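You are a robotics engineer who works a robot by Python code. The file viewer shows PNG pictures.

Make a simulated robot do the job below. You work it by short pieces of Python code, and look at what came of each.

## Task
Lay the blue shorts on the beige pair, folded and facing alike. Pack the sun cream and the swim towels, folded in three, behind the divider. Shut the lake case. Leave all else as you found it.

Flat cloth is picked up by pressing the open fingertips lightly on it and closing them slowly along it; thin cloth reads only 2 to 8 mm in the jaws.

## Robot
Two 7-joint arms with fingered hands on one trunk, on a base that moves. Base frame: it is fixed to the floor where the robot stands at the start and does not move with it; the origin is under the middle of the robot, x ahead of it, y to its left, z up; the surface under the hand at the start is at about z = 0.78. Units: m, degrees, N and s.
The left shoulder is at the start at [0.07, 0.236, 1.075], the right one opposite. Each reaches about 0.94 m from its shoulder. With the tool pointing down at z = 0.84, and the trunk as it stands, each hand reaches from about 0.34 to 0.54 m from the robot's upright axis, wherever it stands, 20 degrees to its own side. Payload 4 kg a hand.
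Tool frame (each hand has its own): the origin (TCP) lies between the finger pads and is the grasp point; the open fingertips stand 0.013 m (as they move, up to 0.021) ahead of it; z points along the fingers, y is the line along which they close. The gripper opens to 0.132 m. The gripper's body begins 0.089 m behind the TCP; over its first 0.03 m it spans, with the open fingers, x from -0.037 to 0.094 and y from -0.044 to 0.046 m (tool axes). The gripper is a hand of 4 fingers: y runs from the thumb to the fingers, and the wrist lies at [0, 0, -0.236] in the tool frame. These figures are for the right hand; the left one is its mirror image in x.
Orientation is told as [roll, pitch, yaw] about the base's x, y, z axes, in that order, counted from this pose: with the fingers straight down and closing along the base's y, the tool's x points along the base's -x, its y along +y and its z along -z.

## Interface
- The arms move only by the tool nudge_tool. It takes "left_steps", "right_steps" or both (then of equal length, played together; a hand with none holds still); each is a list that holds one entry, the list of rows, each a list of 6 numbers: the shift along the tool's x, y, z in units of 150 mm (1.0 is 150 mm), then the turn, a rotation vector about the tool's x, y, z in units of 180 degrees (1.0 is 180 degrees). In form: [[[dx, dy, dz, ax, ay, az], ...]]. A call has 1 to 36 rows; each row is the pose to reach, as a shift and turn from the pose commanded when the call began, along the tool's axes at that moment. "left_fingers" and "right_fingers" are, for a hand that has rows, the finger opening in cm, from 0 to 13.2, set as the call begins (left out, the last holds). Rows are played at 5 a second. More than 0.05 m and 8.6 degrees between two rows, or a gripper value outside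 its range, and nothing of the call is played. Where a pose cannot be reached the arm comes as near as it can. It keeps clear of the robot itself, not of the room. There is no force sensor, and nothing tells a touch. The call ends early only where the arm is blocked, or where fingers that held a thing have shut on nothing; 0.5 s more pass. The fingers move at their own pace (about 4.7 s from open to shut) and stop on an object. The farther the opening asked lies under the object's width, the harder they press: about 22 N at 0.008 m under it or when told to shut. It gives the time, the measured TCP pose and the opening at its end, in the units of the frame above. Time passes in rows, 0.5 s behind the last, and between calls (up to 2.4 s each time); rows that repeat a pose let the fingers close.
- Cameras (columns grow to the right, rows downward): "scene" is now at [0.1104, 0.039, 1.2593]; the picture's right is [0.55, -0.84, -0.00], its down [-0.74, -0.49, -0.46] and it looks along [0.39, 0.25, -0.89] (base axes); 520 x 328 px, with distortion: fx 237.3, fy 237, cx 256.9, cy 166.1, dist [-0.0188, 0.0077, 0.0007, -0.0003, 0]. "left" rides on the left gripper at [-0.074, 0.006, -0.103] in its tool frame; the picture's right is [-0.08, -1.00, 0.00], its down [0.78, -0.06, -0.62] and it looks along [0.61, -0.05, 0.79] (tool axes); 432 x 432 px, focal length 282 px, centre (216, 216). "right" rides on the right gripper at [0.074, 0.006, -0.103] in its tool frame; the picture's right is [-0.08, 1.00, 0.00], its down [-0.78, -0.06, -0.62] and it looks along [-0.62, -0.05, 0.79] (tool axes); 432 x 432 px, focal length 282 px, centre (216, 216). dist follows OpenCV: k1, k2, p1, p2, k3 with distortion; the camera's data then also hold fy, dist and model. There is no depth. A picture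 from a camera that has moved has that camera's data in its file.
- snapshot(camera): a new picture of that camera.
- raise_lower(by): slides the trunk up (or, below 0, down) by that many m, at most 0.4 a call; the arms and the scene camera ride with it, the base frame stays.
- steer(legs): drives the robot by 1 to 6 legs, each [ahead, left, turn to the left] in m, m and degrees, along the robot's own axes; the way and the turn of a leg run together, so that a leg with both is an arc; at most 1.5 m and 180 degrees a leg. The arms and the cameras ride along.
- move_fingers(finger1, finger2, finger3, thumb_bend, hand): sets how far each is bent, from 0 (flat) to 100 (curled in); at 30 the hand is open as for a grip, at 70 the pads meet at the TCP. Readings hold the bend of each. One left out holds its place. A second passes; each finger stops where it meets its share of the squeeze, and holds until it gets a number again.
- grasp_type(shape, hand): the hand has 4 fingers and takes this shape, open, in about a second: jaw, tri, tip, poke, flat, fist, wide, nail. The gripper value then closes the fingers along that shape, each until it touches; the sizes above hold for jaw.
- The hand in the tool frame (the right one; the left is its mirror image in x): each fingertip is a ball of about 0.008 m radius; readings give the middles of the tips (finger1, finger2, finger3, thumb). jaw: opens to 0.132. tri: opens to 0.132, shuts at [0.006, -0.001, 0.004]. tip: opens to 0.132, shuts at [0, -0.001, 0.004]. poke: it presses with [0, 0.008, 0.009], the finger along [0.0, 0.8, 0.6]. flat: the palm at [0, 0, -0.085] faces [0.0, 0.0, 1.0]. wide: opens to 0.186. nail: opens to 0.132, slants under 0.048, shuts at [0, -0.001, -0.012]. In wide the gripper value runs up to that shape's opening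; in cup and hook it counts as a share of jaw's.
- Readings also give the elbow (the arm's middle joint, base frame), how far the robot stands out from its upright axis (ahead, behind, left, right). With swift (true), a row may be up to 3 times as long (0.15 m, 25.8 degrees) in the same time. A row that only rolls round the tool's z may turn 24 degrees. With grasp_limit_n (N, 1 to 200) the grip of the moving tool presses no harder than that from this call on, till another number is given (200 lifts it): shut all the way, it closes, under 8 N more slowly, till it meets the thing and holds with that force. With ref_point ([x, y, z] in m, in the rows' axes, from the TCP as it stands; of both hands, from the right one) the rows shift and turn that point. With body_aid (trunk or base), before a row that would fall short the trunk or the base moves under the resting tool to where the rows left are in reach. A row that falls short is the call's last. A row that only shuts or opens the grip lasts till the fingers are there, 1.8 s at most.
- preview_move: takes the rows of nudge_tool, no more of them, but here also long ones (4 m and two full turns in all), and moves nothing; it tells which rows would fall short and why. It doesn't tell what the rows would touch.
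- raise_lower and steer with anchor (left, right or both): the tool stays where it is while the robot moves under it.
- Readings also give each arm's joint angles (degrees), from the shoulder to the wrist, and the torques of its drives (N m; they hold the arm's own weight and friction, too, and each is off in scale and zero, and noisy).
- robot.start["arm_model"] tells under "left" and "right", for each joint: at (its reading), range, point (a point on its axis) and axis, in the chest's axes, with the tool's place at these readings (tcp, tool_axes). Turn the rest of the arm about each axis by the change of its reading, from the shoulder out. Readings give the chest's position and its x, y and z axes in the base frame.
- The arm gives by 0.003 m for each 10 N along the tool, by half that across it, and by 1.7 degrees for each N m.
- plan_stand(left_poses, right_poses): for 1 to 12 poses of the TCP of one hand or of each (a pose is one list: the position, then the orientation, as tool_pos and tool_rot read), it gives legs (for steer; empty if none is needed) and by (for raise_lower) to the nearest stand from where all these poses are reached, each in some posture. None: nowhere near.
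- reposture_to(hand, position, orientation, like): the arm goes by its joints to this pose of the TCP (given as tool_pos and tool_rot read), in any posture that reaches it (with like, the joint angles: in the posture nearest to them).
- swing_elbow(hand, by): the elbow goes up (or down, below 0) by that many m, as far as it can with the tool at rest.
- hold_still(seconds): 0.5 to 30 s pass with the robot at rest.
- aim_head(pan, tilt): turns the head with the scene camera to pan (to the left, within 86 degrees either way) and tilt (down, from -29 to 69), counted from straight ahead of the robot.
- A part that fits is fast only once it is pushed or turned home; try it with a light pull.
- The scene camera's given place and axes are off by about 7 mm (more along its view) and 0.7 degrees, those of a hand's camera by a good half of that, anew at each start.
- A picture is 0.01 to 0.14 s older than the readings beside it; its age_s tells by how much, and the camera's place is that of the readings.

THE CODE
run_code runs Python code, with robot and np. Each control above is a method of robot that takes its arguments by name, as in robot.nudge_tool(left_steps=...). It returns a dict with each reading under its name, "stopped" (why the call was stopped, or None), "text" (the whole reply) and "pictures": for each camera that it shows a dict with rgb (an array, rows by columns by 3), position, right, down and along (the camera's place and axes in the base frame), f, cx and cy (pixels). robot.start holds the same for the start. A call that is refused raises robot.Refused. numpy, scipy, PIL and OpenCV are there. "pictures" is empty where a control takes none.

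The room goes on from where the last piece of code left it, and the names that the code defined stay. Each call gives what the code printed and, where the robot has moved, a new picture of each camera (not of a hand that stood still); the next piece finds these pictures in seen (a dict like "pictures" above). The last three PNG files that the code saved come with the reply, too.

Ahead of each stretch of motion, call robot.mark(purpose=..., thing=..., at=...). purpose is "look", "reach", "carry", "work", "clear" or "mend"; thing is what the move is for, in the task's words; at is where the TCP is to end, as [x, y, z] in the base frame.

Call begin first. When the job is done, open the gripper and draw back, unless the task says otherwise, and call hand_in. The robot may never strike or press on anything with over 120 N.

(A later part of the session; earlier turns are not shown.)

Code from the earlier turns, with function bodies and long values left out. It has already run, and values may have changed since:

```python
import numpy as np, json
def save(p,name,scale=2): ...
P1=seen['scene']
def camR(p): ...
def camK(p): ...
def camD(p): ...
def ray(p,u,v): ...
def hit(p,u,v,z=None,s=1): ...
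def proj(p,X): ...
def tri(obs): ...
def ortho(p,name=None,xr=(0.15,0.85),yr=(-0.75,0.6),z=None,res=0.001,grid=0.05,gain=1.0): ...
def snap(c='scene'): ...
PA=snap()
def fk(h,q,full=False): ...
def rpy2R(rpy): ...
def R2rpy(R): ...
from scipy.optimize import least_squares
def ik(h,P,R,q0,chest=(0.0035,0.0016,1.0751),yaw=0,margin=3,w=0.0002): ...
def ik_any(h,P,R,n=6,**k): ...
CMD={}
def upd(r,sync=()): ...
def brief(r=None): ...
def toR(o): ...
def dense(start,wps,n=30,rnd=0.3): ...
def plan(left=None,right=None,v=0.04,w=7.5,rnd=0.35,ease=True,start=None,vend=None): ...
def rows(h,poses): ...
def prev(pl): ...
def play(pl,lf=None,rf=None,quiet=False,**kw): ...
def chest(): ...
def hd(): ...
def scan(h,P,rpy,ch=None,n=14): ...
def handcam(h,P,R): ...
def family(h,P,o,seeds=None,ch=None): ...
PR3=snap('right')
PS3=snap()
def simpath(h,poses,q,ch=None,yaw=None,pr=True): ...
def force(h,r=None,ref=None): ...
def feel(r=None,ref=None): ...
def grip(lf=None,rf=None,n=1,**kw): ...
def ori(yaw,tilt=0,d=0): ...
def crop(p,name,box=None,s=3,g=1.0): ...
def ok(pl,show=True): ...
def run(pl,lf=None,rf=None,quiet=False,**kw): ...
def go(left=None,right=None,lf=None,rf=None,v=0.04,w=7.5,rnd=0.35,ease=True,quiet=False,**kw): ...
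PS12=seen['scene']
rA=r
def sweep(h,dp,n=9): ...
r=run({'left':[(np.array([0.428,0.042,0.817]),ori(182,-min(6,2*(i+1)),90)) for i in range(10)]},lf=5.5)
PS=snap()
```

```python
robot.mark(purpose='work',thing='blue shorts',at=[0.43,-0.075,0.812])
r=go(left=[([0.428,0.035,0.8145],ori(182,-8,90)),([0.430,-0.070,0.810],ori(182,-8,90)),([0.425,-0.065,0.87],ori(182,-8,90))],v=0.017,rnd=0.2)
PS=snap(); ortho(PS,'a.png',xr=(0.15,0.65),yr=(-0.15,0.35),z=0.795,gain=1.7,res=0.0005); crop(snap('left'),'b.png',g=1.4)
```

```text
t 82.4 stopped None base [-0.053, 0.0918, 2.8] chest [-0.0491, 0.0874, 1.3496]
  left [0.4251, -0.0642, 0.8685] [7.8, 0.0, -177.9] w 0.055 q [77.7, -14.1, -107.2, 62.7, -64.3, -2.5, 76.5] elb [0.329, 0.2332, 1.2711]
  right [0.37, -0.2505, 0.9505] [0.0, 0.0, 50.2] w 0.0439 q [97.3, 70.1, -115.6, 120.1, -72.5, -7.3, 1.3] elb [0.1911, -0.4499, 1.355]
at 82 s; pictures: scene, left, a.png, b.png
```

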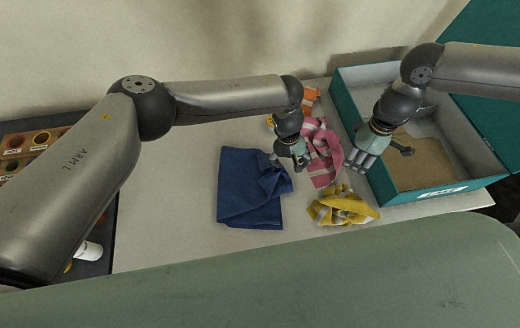

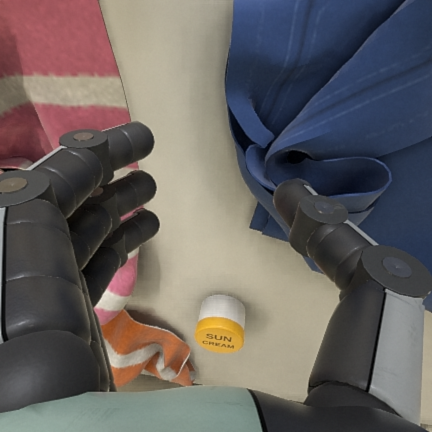

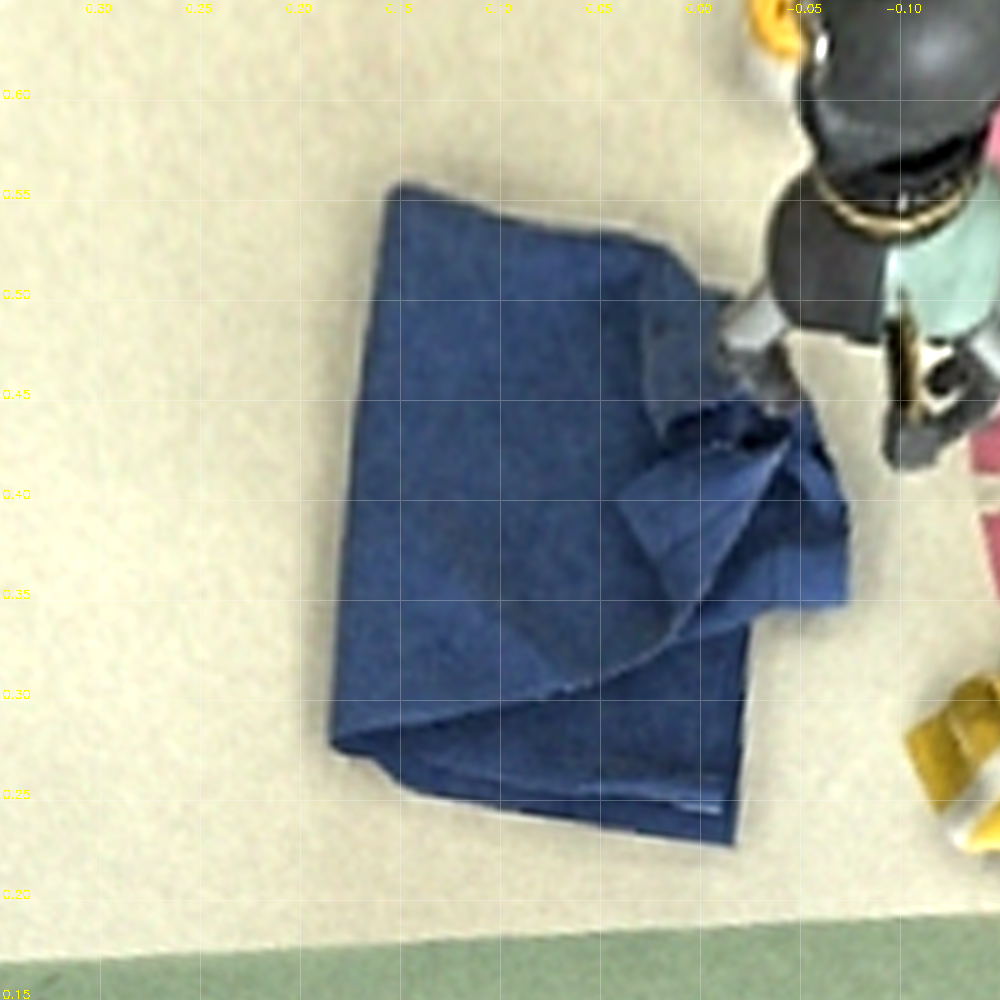

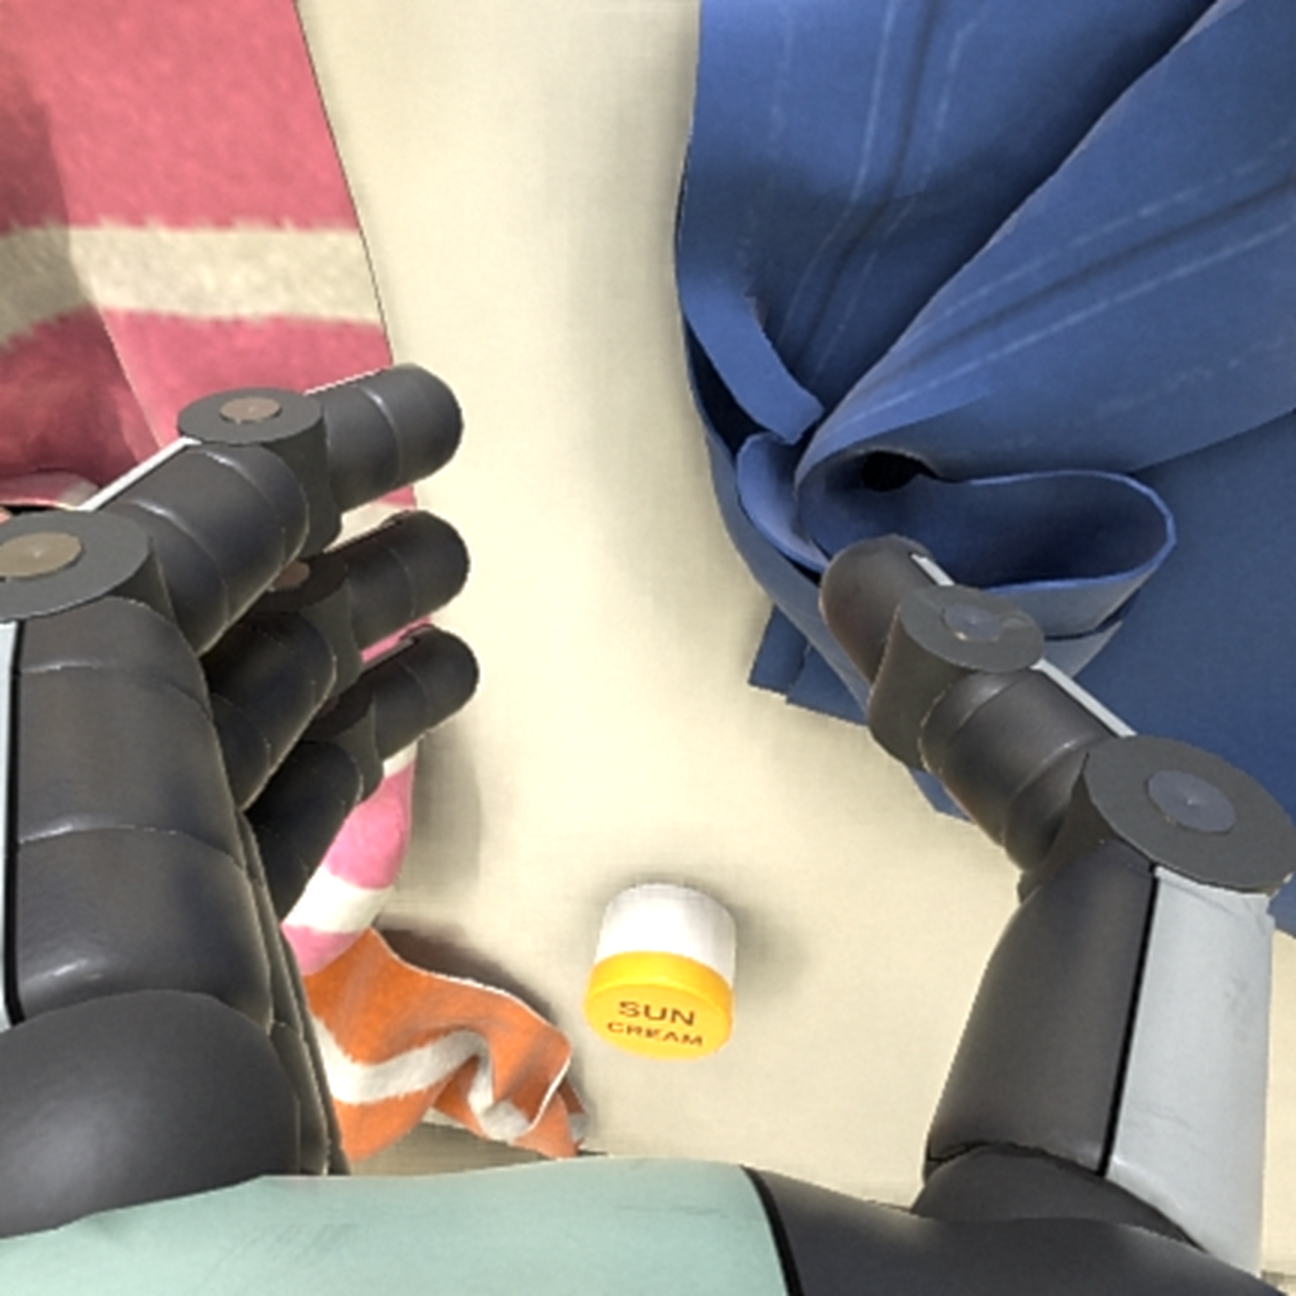

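```python
PL14=snap('left'); PS14=snap(); PR14=snap('right'); crop(PR14,'a.png',g=1.5)
uv=proj(PS14,[0.427,0.02,0.795])[0]; print(uv, tri([(PS14,*uv),(PL14,1172,540,3)]))
uv=proj(PS14,[0.428,-0.045,0.795])[0]; print(uv, tri([(PS14,*uv),(PL14,800,470,3)]))
crop(PS14,'b.png',(200,130,320,240),9,1.7)
```

```text
[262.2083154  173.11392213] (array([0.41339284, 0.02286668, 0.83017832]), [0.0031449199433247477, 0.0031449199433245204])
[280.65177812 170.8035397 ] (array([ 0.42037795, -0.04156893,  0.81493948]), [0.0019275186897287203, 0.0019275186897289981])
at 82 s; pictures: a.png, b.png
```

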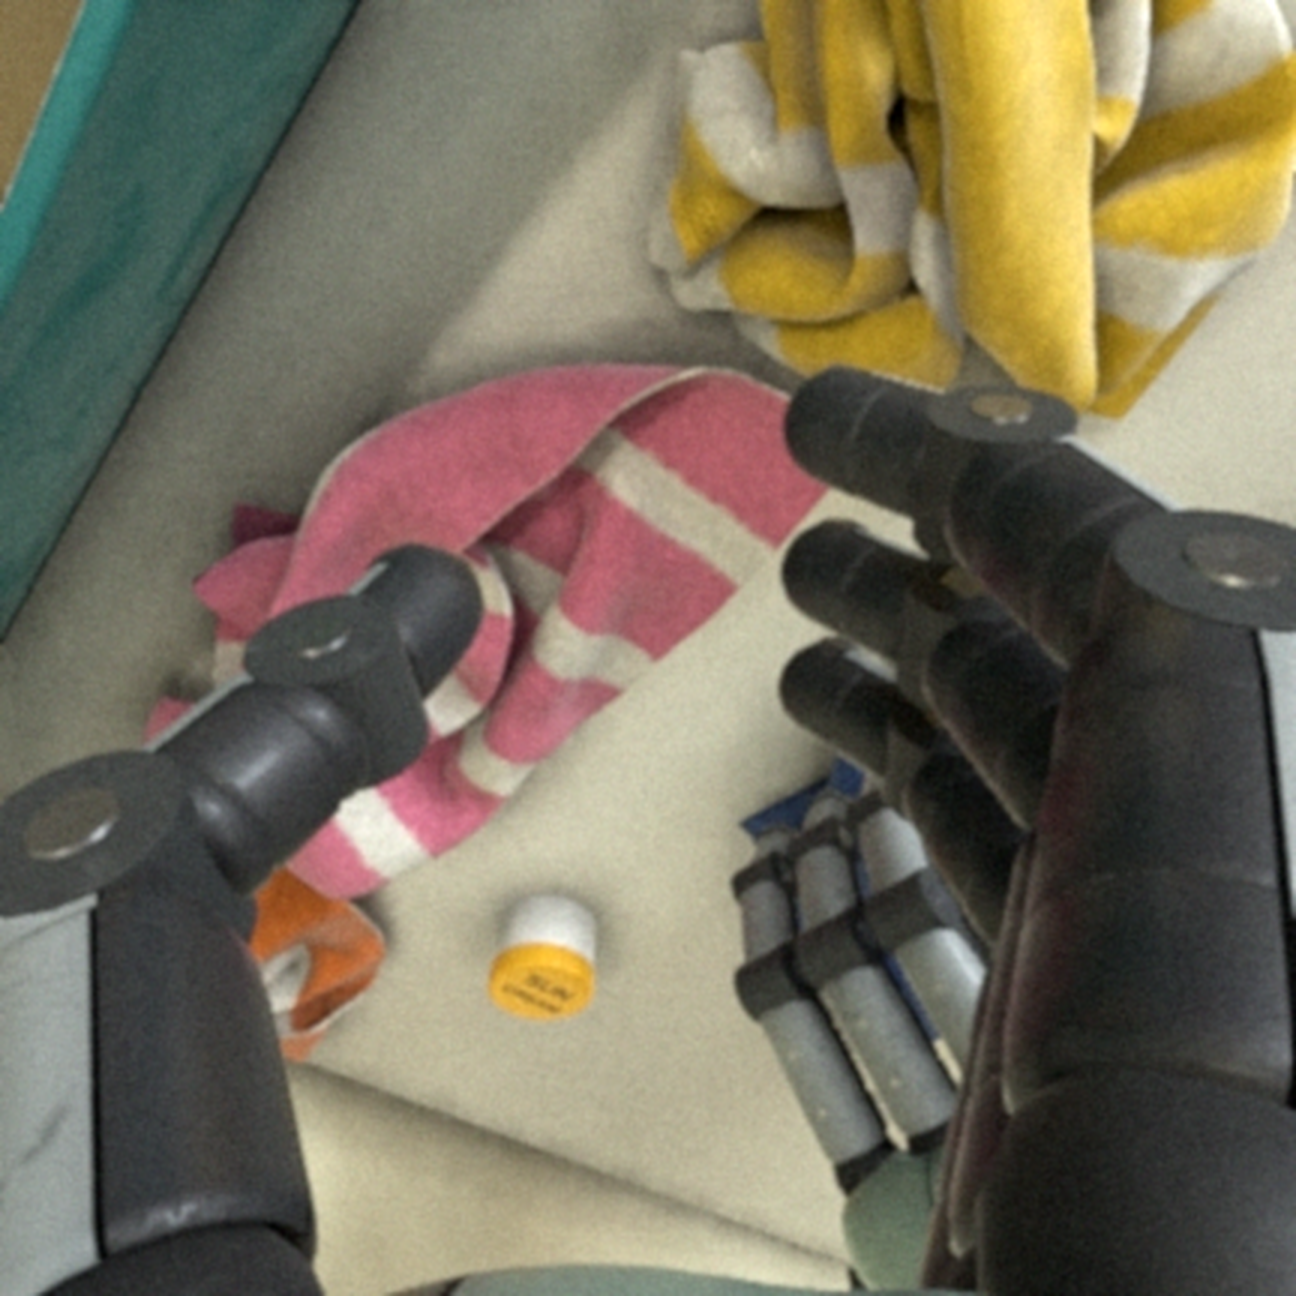

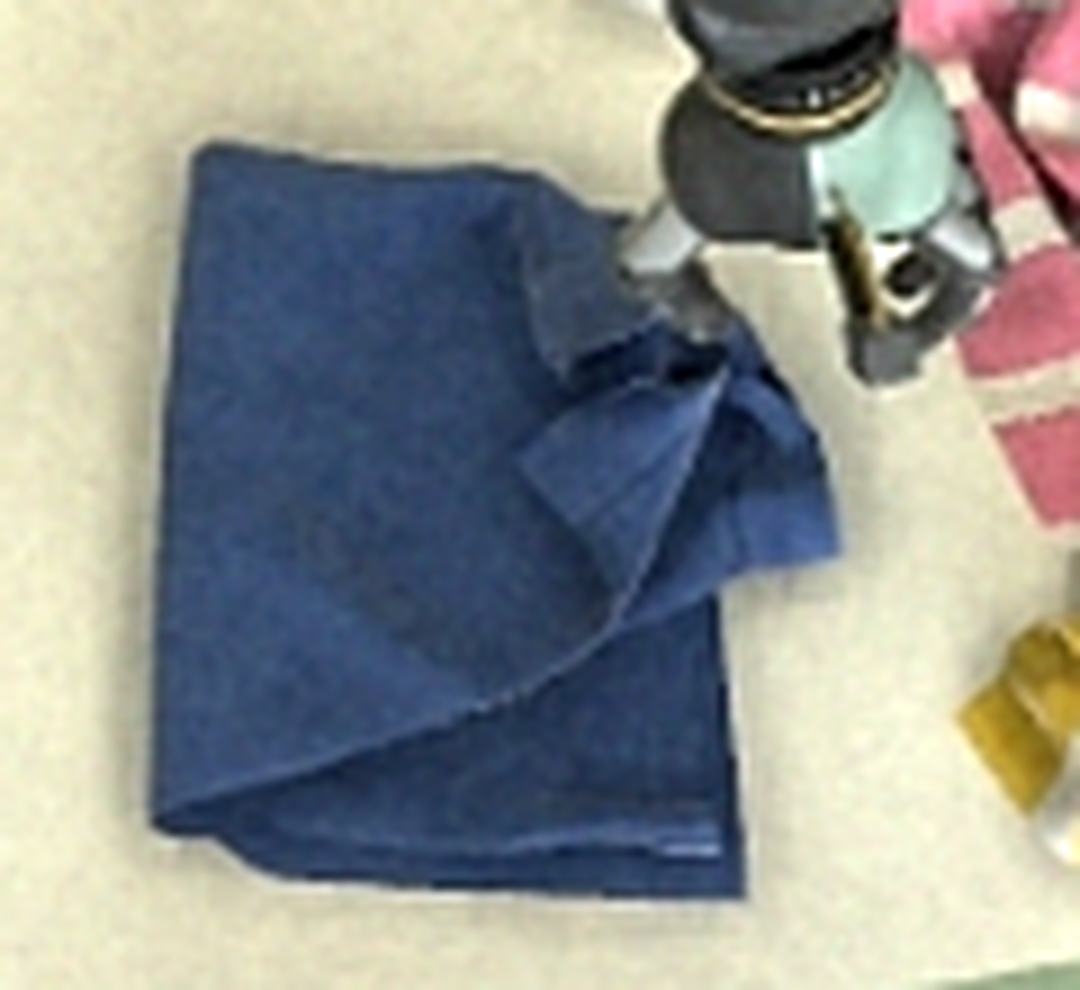

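```python
robot.mark(purpose='mend',thing='blue shorts',at=[0.408,0.078,0.8135])
rA=go(left=[([0.415,0.06,0.875],ori(110)),([0.408,0.078,0.8135],ori(88))],lf=1.8,w=8,rnd=0.5)
crop(snap('left'),'b.png',g=1.4); feel(rA,rA)
```

```text
t 85.5 stopped None base [-0.053, 0.0919, 2.8] chest [-0.0492, 0.0882, 1.3494]
  left [0.408, 0.0796, 0.8126] [0.0, -0.2, 88.0] w 0.0182 q [85.3, -4.5, -128.4, 81.0, -51.8, 0.7, -7.6] elb [0.3481, 0.2961, 1.302]
  right [0.3699, -0.2502, 0.9507] [0.0, 0.0, 50.2] w 0.0439 q [97.3, 70.1, -115.6, 120.1, -72.5, -7.3, 1.2] elb [0.1911, -0.4499, 1.355]
  left dev mm [ 0.   1.6 -0.9] w 0.0182 bend [65.0, 65.0, 65.0, 64.0] tipz [0.0055, 0.005, 0.0049, 0.0027] tq [18.92, -0.9, 6.5, -1.67, -0.18, -0.12, 0.1] F [-0. -0. -0.]
  right dev mm [-0.1 -0.2  0.7] w 0.0439 bend [56.0, 56.0, 56.0, 57.0] tipz [0.0068, 0.0053, 0.0047, 0.0043] tq [10.0, 0.23, 8.27, -0.13, -0.01, -0.03, -0.08] F [-0. -0. -0.]
at 85 s; pictures: scene, left, b.png
```

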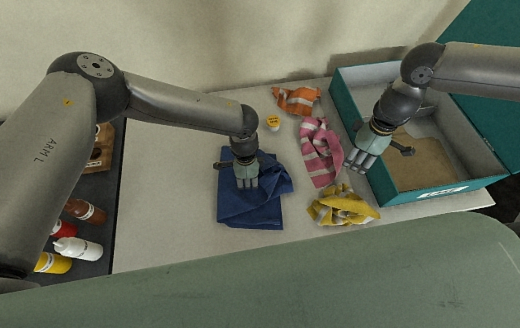

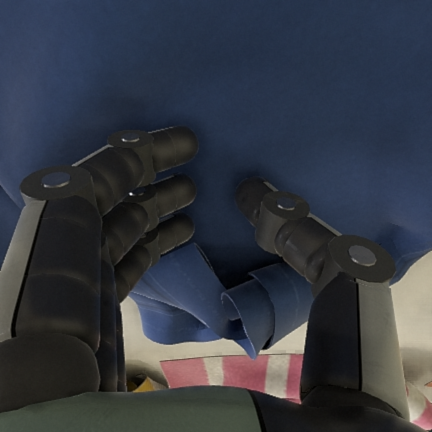

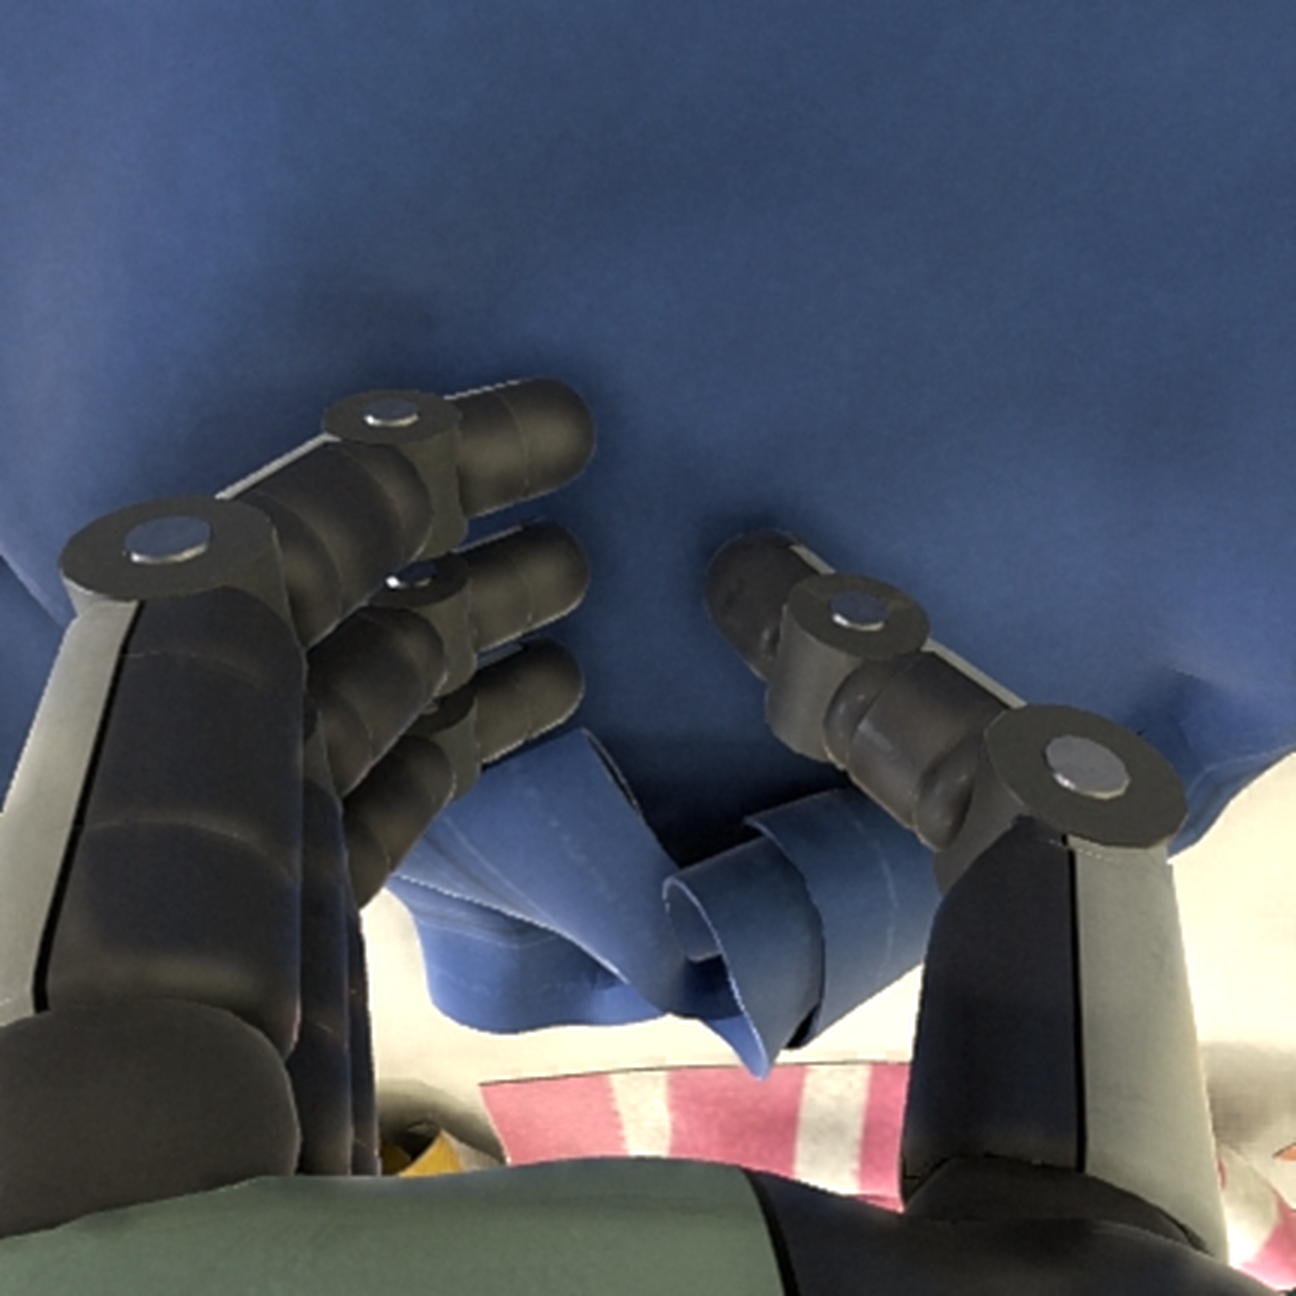

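```python
robot.mark(purpose='mend',thing='blue shorts',at=[0.42,-0.09,0.812])
T=[0,2,6,12,17,21,25,28]
X=[0.408,0.410,0.411,0.414,0.417,0.419,0.420,0.420]; Y=[0.078,0.055,0.035,0.005,-0.025,-0.05,-0.075,-0.09]; Z=[0.8135,0.810,0.8105,0.815,0.826,0.823,0.815,0.812]
poses=[(np.array([np.interp(i,T,X),np.interp(i,T,Y),np.interp(i,T,Z)]),ori(88)) for i in range(1,29)]
r=run({'left':poses},lf=13.2); feel(r,rA)
PS=snap(); ortho(PS,'a.png',xr=(0.15,0.65),yr=(-0.2,0.3),z=0.795,gain=1.7,res=0.0005); crop(snap('left'),'b.png',g=1.4)
```

```text
PREVIEW 28 rows: left hand would fall short: row 22, 23, 24, 25, 26, 27, 28 (row 22: the arm would meet the robot's body; short by 0.009 m and 0.0 degrees; no clear posture reaches the last pose from here; it does with the base 0.0 m ahead and -0.1 to the left; it does with the tool turned by [-11.0, -10.0, 0.0] degrees about the base axes; with body_aid the robot looks for a place from which the rows are in reach)
Traceback (most recent call last):
  File "code46", line 5, in <module>
    r=run({'left':poses},lf=13.2); feel(r,rA)
  File "code32", line 9, in run
    if not ok(pl): raise RuntimeError('not in reach')
                   ^^^^^^^^^^^^^^^^^^^^^^^^^^^^^^^^^^
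RuntimeError: not in reach
at 85 s; pictures: scene
```

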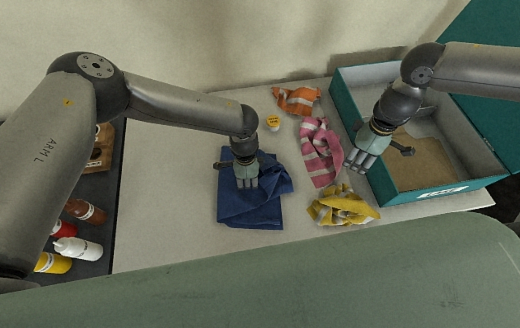

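```python
poses=[(np.array([np.interp(i,T,X),np.interp(i,T,Y),np.interp(i,T,Z)+np.interp(i,[12,28],[0,0.003])]),ori(88,np.interp(i,[12,28],[0,15]),-90)) for i in range(1,29)]
r=run({'left':poses},lf=13.2); feel(r,rA)
PS=snap(); ortho(PS,'a.png',xr=(0.15,0.65),yr=(-0.2,0.3),z=0.795,gain=1.7,res=0.0005); crop(snap('left'),'b.png',g=1.4)
```

```text
t 91.6 stopped None base [-0.053, 0.0919, 2.8] chest [-0.0491, 0.0875, 1.3502]
  left [0.4203, -0.0896, 0.8129] [-0.8, 14.7, 87.9] w 0.132 q [74.3, -15.6, -117.2, 58.9, -48.5, 1.8, -17.3] elb [0.3211, 0.225, 1.2478]
  right [0.37, -0.2504, 0.9505] [0.0, 0.0, 50.2] w 0.0439 q [97.2, 70.0, -115.6, 120.1, -72.4, -7.4, 1.2] elb [0.1911, -0.4499, 1.355]
  left dev mm [ 0.3  0.4 -2.1] w 0.132 bend [30.0, 30.0, 30.0, 29.0] tipz [0.0052, 0.0052, 0.005, 0.0039] tq [18.34, -3.81, 6.93, -0.88, 0.44, -0.16, 0.16] F [0.8 3.7 1.3]
  right dev mm [ 0.  -0.4  0.5] w 0.0439 bend [56.0, 56.0, 56.0, 57.0] tipz [0.0068, 0.0053, 0.0047, 0.0043] tq [10.59, -0.59, 7.6, 0.43, -0.12, -0.11, 0.02] F [ 0.6 -0.9 -0.7]
at 92 s; pictures: scene, left, a.png, b.png
```

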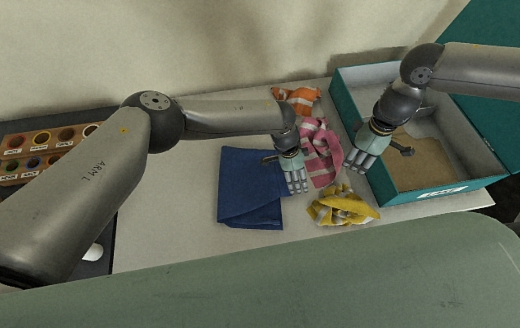

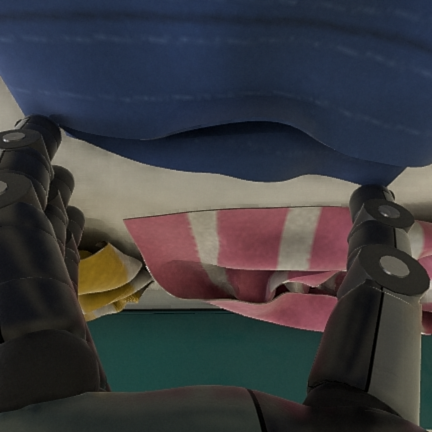

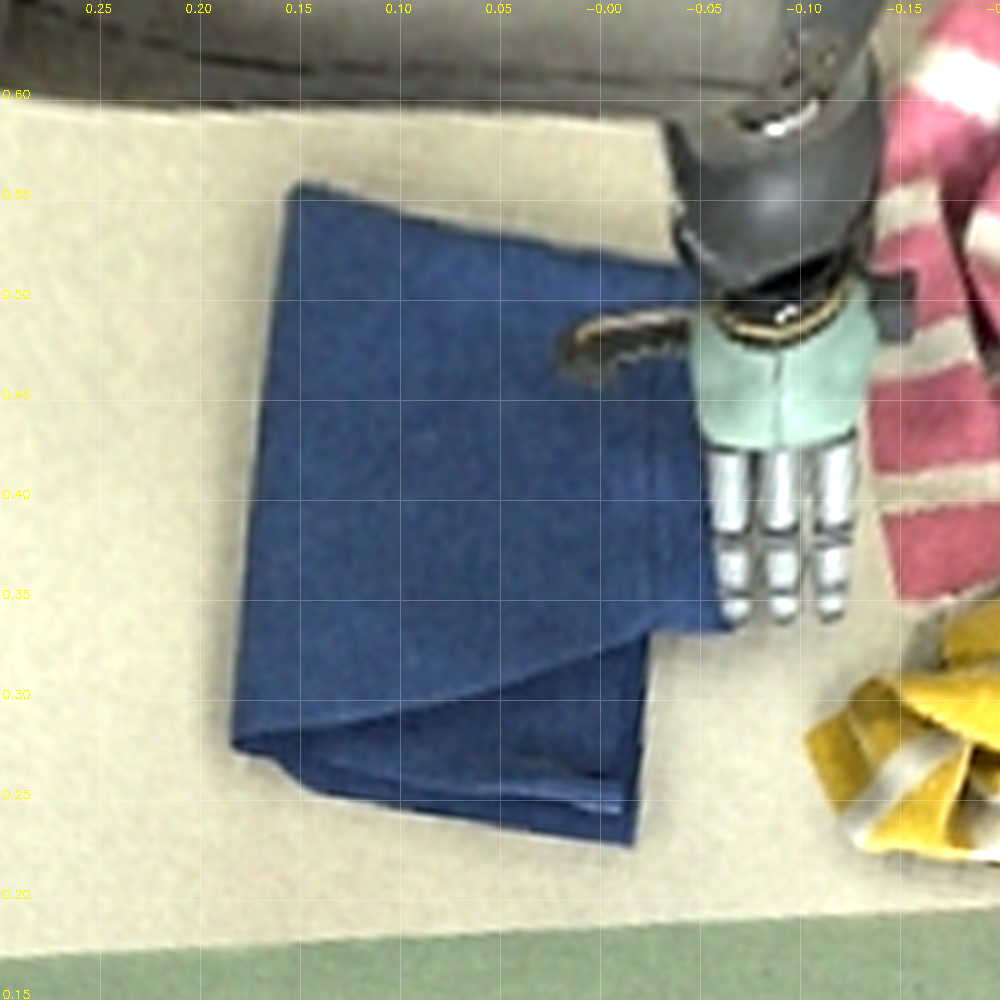

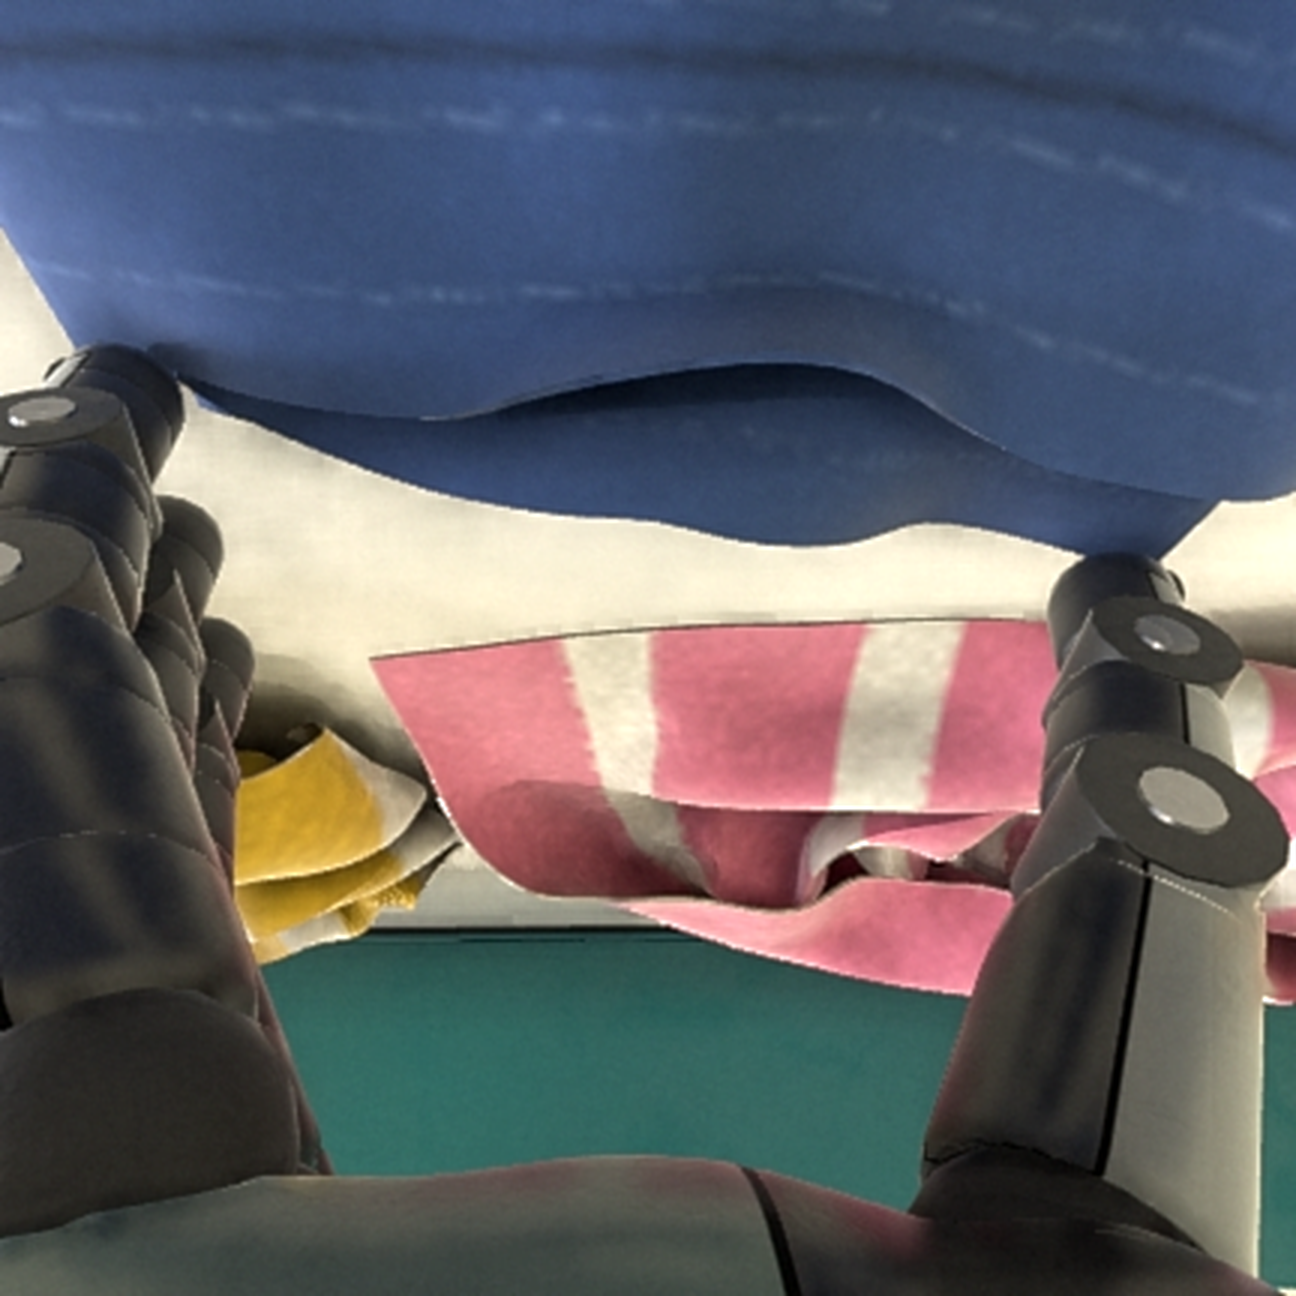

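```python
crop(PS12,'a.png',(310,0,520,230),6,1.5); crop(PS3,'b.png',(290,0,520,230),6,1.5); crop(PA,'c.png',(120,100,300,290),6,1.5)
```

```text
at 92 s; pictures: a.png, b.png, c.png
```

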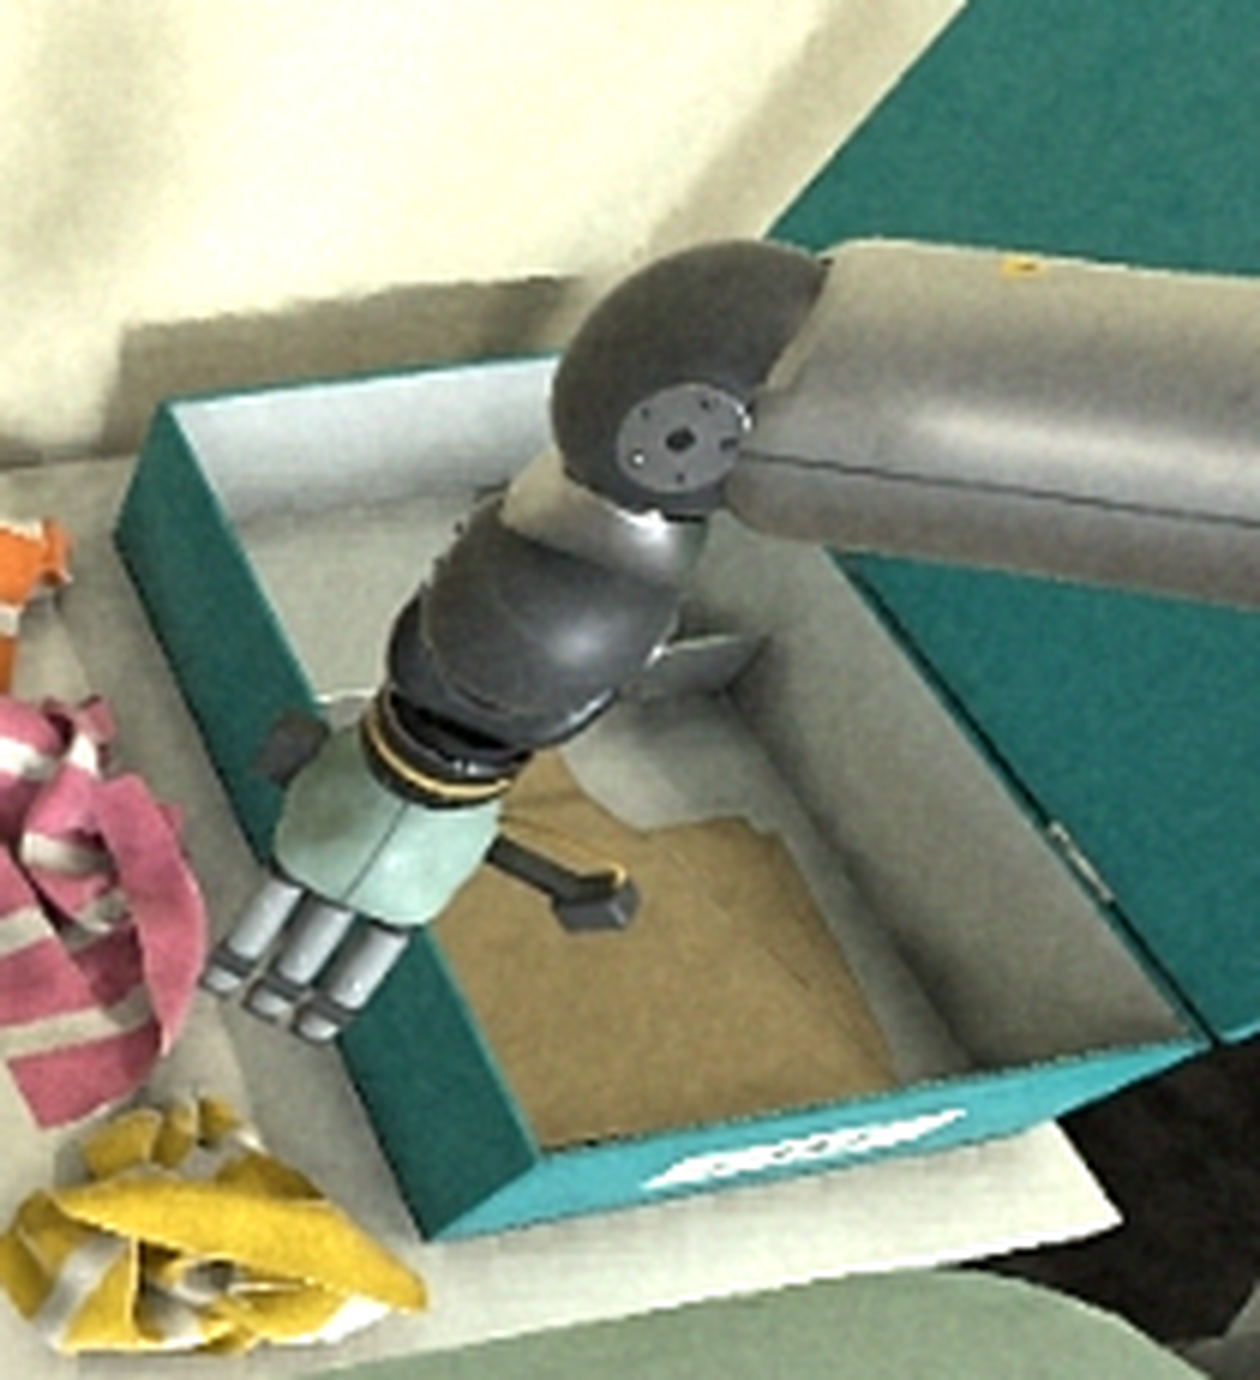

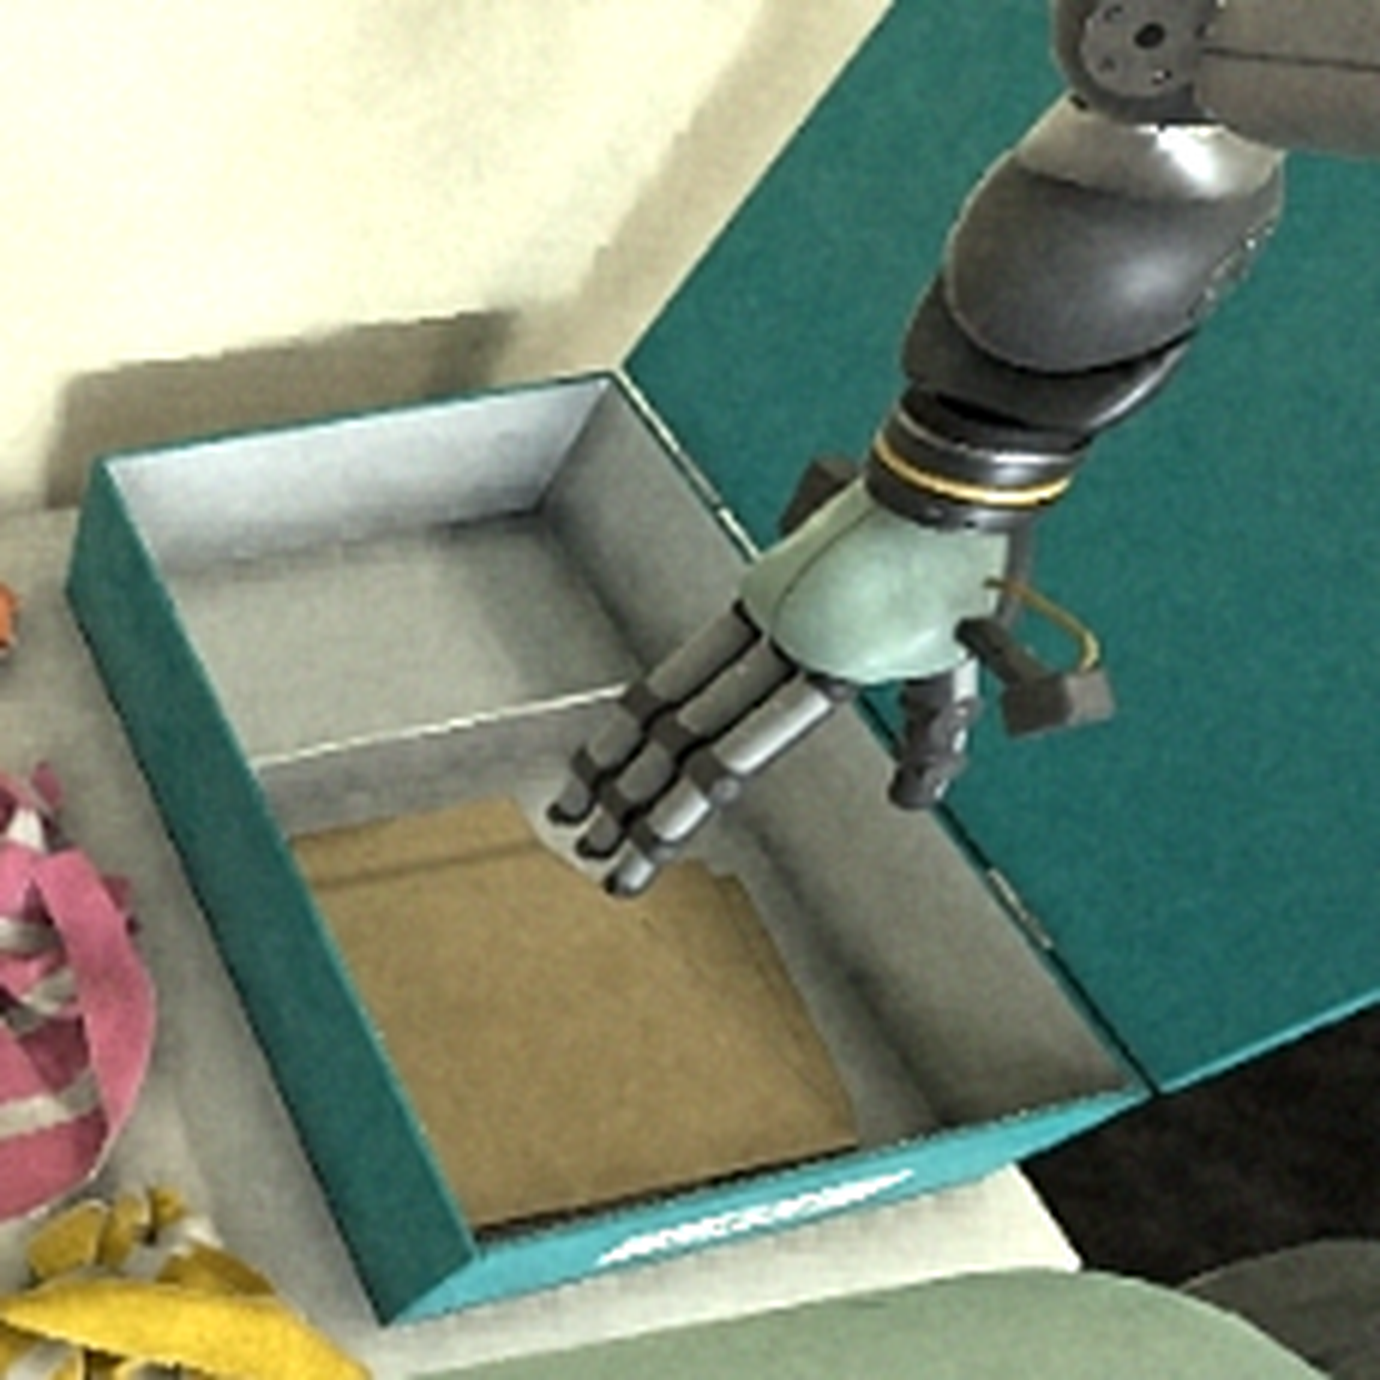

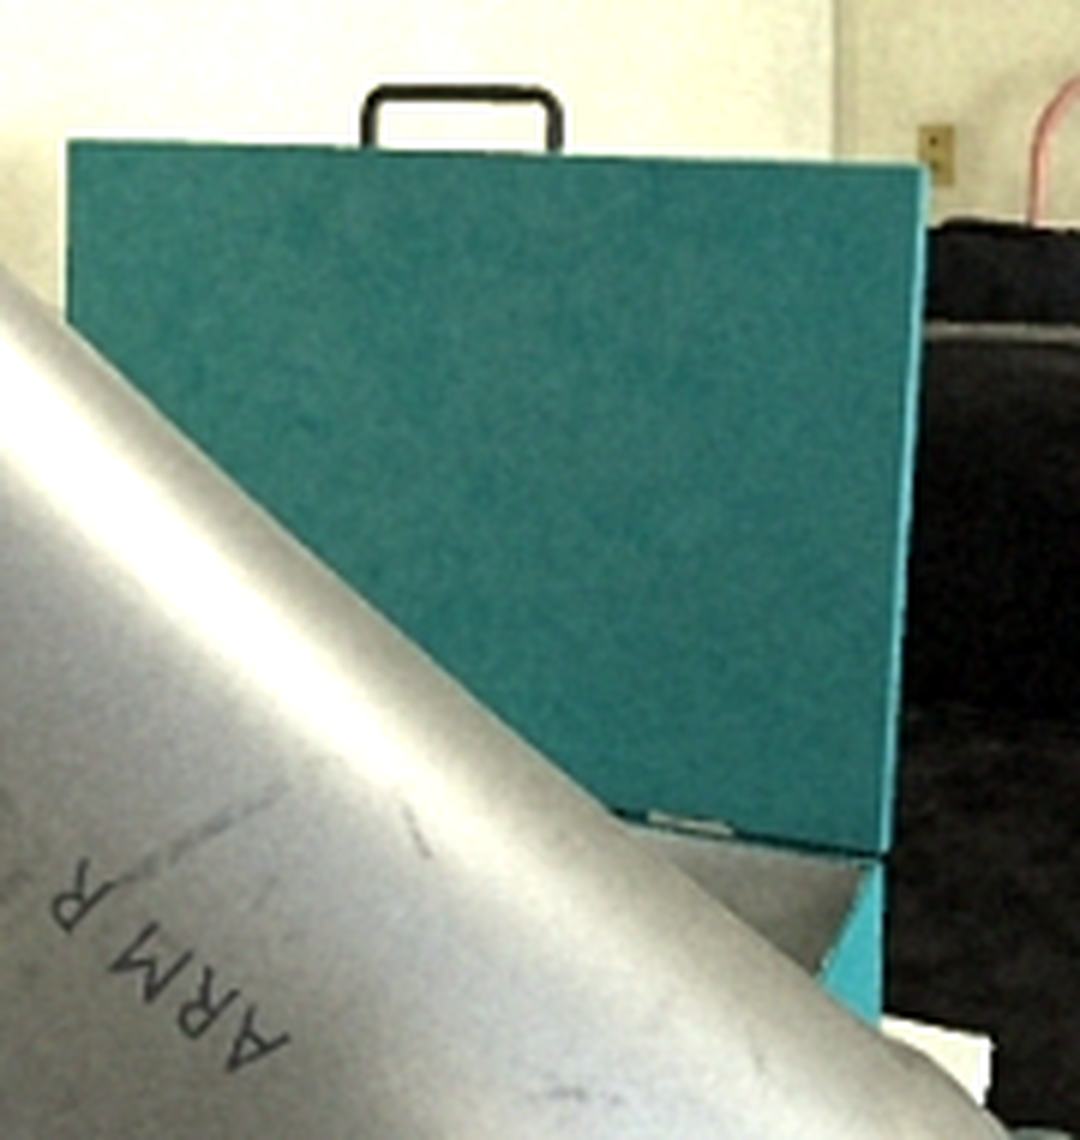

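```python
def px(box,s,u,v): return (box[0]+(u+.5)/s-.5, box[1]+(v+.5)/s-.5)
def casept(t,name):
    x0,y0,a,L,W,H,ang,dx,dh=t[:9]; ex=np.array([np.cos(a),np.sin(a),0]); ey=np.array([np.sin(a),-np.cos(a),0]); ez=np.array([0,0,1.]); O=np.array([x0,y0,0.78])
    ld=-ey*np.cos(ang)+ez*np.sin(ang); hg=O+ey*(W+0.003)+ez*(H+0.003)
    return dict(NLb=O,NLt=O+ez*H,FLb=O+ex*L,FLt=O+ex*L+ez*H,FRt=O+ex*L+ey*W+ez*H,NRt=O+ey*W+ez*H,
      lidN=hg+ld*W,lidF=hg+ex*L+ld*W,divL=O+ex*dx+ey*.005+ez*dh,divR=O+ex*dx+ey*(W-.005)+ez*dh,FRi=O+ex*(L-.005)+ey*(W-.005)+ez*.005,hg=hg,ld=ld,ex=ex,ey=ey)[name]
bA=(310,0);bB=(290,0);bC=(120,100)
OB=[(PS12,'NLb',px(bA,6,428,1240)),(PS12,'NLt',px(bA,6,536,1160)),(PS12,'FLb',px(bA,6,114,540)),(PS12,'FLt',px(bA,6,164,402)),(PS12,'NRt',px(bA,6,1212,1042)),(PS12,'divR',px(bA,6,765,636)),
(PS3,'NLb',px(bB,6,388,1325)),(PS3,'NLt',px(bB,6,470,1255)),(PS3,'FLb',px(bB,6,66,592)),(PS3,'FLt',px(bB,6,99,458)),(PS3,'FRt',px(bB,6,613,370)),(PS3,'NRt',px(bB,6,1152,1096)),(PS3,'FRi',px(bB,6,540,512)),
(PA,'lidF',px(bC,6,68,142)),(PA,'lidN',px(bC,6,922,164)),(PA,'NRt',px(bC,6,882,862)),
(P1,'NLb',px((0,0),3,982,612)),(P1,'NLt',px((0,0),3,1020,521)),(P1,'FLt',px((0,0),3,619,211)),(P1,'FLb',px((0,0),3,632,305)),(P1,'FRt',px((0,0),3,868,122)),
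(PR3,'divL',px((0,0),3,1000,828)),(PR3,'divR',px((0,0),3,248,897)),(PR3,'FRi',px((0,0),3,385,1095))]
EDG=[(PS3,'lidF',px(bB,6,893,0)),(PS3,'lidN',px(bB,6,1380,992)),(PS12,'lidF',px(bA,6,968,0))]
def resid(t):
    out=[]
    for p,n,uv in OB: out+=list(proj(p,casept(t,n))[0]-uv)
    for p,n,uv in EDG:
        B=casept(t,n); A=B-casept(t,'ld')*t[4]; o,d=ray(p,*uv); nn=np.cross(B-A,d); nn/=np.linalg.norm(nn); out.append((o-A)@nn*250)
    return np.array(out)
s=least_squares(resid,[0.265,-0.35,0.06,0.54,0.38,0.115,1.7,0.32,0.06]); CT=s.x
print(CT.round(3),np.degrees(CT[[2,6]]),np.abs(s.fun).max(),s.fun.std())
for n in ['NLb','NLt','FLt','FRt','NRt','lidN','lidF','divL','divR']: print(n,casept(CT,n).round(3))
```

```text
[ 0.266 -0.354  0.056  0.539  0.37   0.114  1.744  0.333  0.053] [ 3.20977569 99.92028428] 3.0258564210440113 0.9561943579962697
NLb [ 0.266 -0.354  0.78 ]
NLt [ 0.266 -0.354  0.894]
FLt [ 0.804 -0.324  0.894]
FRt [ 0.824 -0.693  0.894]
NRt [ 0.286 -0.723  0.894]
lidN [ 0.29  -0.79   1.261]
lidF [ 0.828 -0.759  1.261]
divL [ 0.599 -0.34   0.833]
divR [ 0.619 -0.699  0.833]
at 92 s; pictures: none, as the robot has not moved
```

```python
robot.mark(purpose='reach',thing='blue shorts',at=[0.318,0.158,0.83])
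pl=plan(left=[([0.43,-0.06,0.88],ori(70,10,-90)),([0.50,0.12,0.89],ori(10,6,-96)),([0.508,0.139,0.835],ori(-6,6,-96))],
        right=[([0.35,-0.22,0.95],ori(45)),([0.31,0.04,0.91],ori(10,3,-96)),([0.318,0.158,0.835],ori(-6,6,-96))],rnd=0.5,w=8)
print(ok(pl))
```

```text
True
at 92 s; pictures: scene
```

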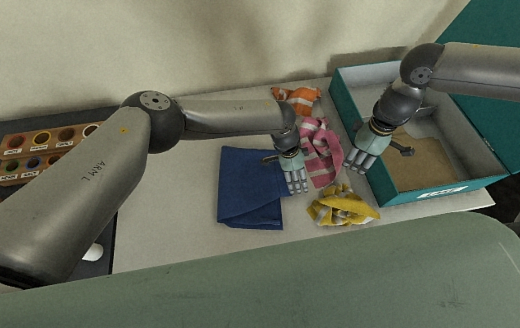

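```python
def pair(c,ang,sep,z,tilt=0,dyaw=0):
    # ang: direction right->left (deg); hands: thumb on the side of ang-90
    u=np.array([np.cos(np.radians(ang)),np.sin(np.radians(ang)),0]); c=np.array([c[0],c[1],z]); R=ori(ang+dyaw,tilt,ang-90)
    return (c+u*sep/2,R),(c-u*sep/2,R)
def pairs(lst):
    a=[pair(*x) for x in lst]; return dict(left=[x[0] for x in a],right=[x[1] for x in a])
W=pairs([((0.413,0.149),-6,0.19,0.80,6),((0.41,0.11),-6,0.19,0.90,10),((0.405,0.05),10,0.19,1.0,10),((0.40,0.04),45,0.19,1.06,15),((0.40,0.02),92,0.19,1.07,20),((0.40,0.0),125,0.19,1.07,20)])
pl2=plan(left=[([0.43,-0.06,0.88],ori(70,10,-90)),([0.50,0.12,0.89],ori(10,6,-96))]+W['left'],right=[([0.35,-0.22,0.95],ori(45)),([0.31,0.04,0.91],ori(10,3,-96))]+W['right'],rnd=0.3,w=8)
print(ok(pl2))
robot.mark(purpose='reach',thing='blue shorts',at=[0.318,0.158,0.835])
rA=run(pl,lf=5,rf=5)
crop(snap('left'),'a.png',g=1.4,s=2); crop(snap('right'),'b.png',g=1.6,s=2)
```

```text
True
t 95.9 stopped None base [-0.0531, 0.0919, 2.9] chest [-0.0485, 0.091, 1.3493]
  left [0.5075, 0.14, 0.8345] [-6.0, 0.0, -5.9] w 0.0499 q [85.9, 4.8, -125.7, 69.4, -49.1, 10.8, -119.5] elb [0.3489, 0.3509, 1.3061]
  right [0.3178, 0.1575, 0.8352] [-6.2, 0.0, -5.9] w 0.0487 q [80.6, -6.7, -118.0, 89.9, -69.2, -7.9, 106.6] elb [0.3591, -0.055, 1.279]
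at 96 s; pictures: scene, right, left, a.png, b.png
```

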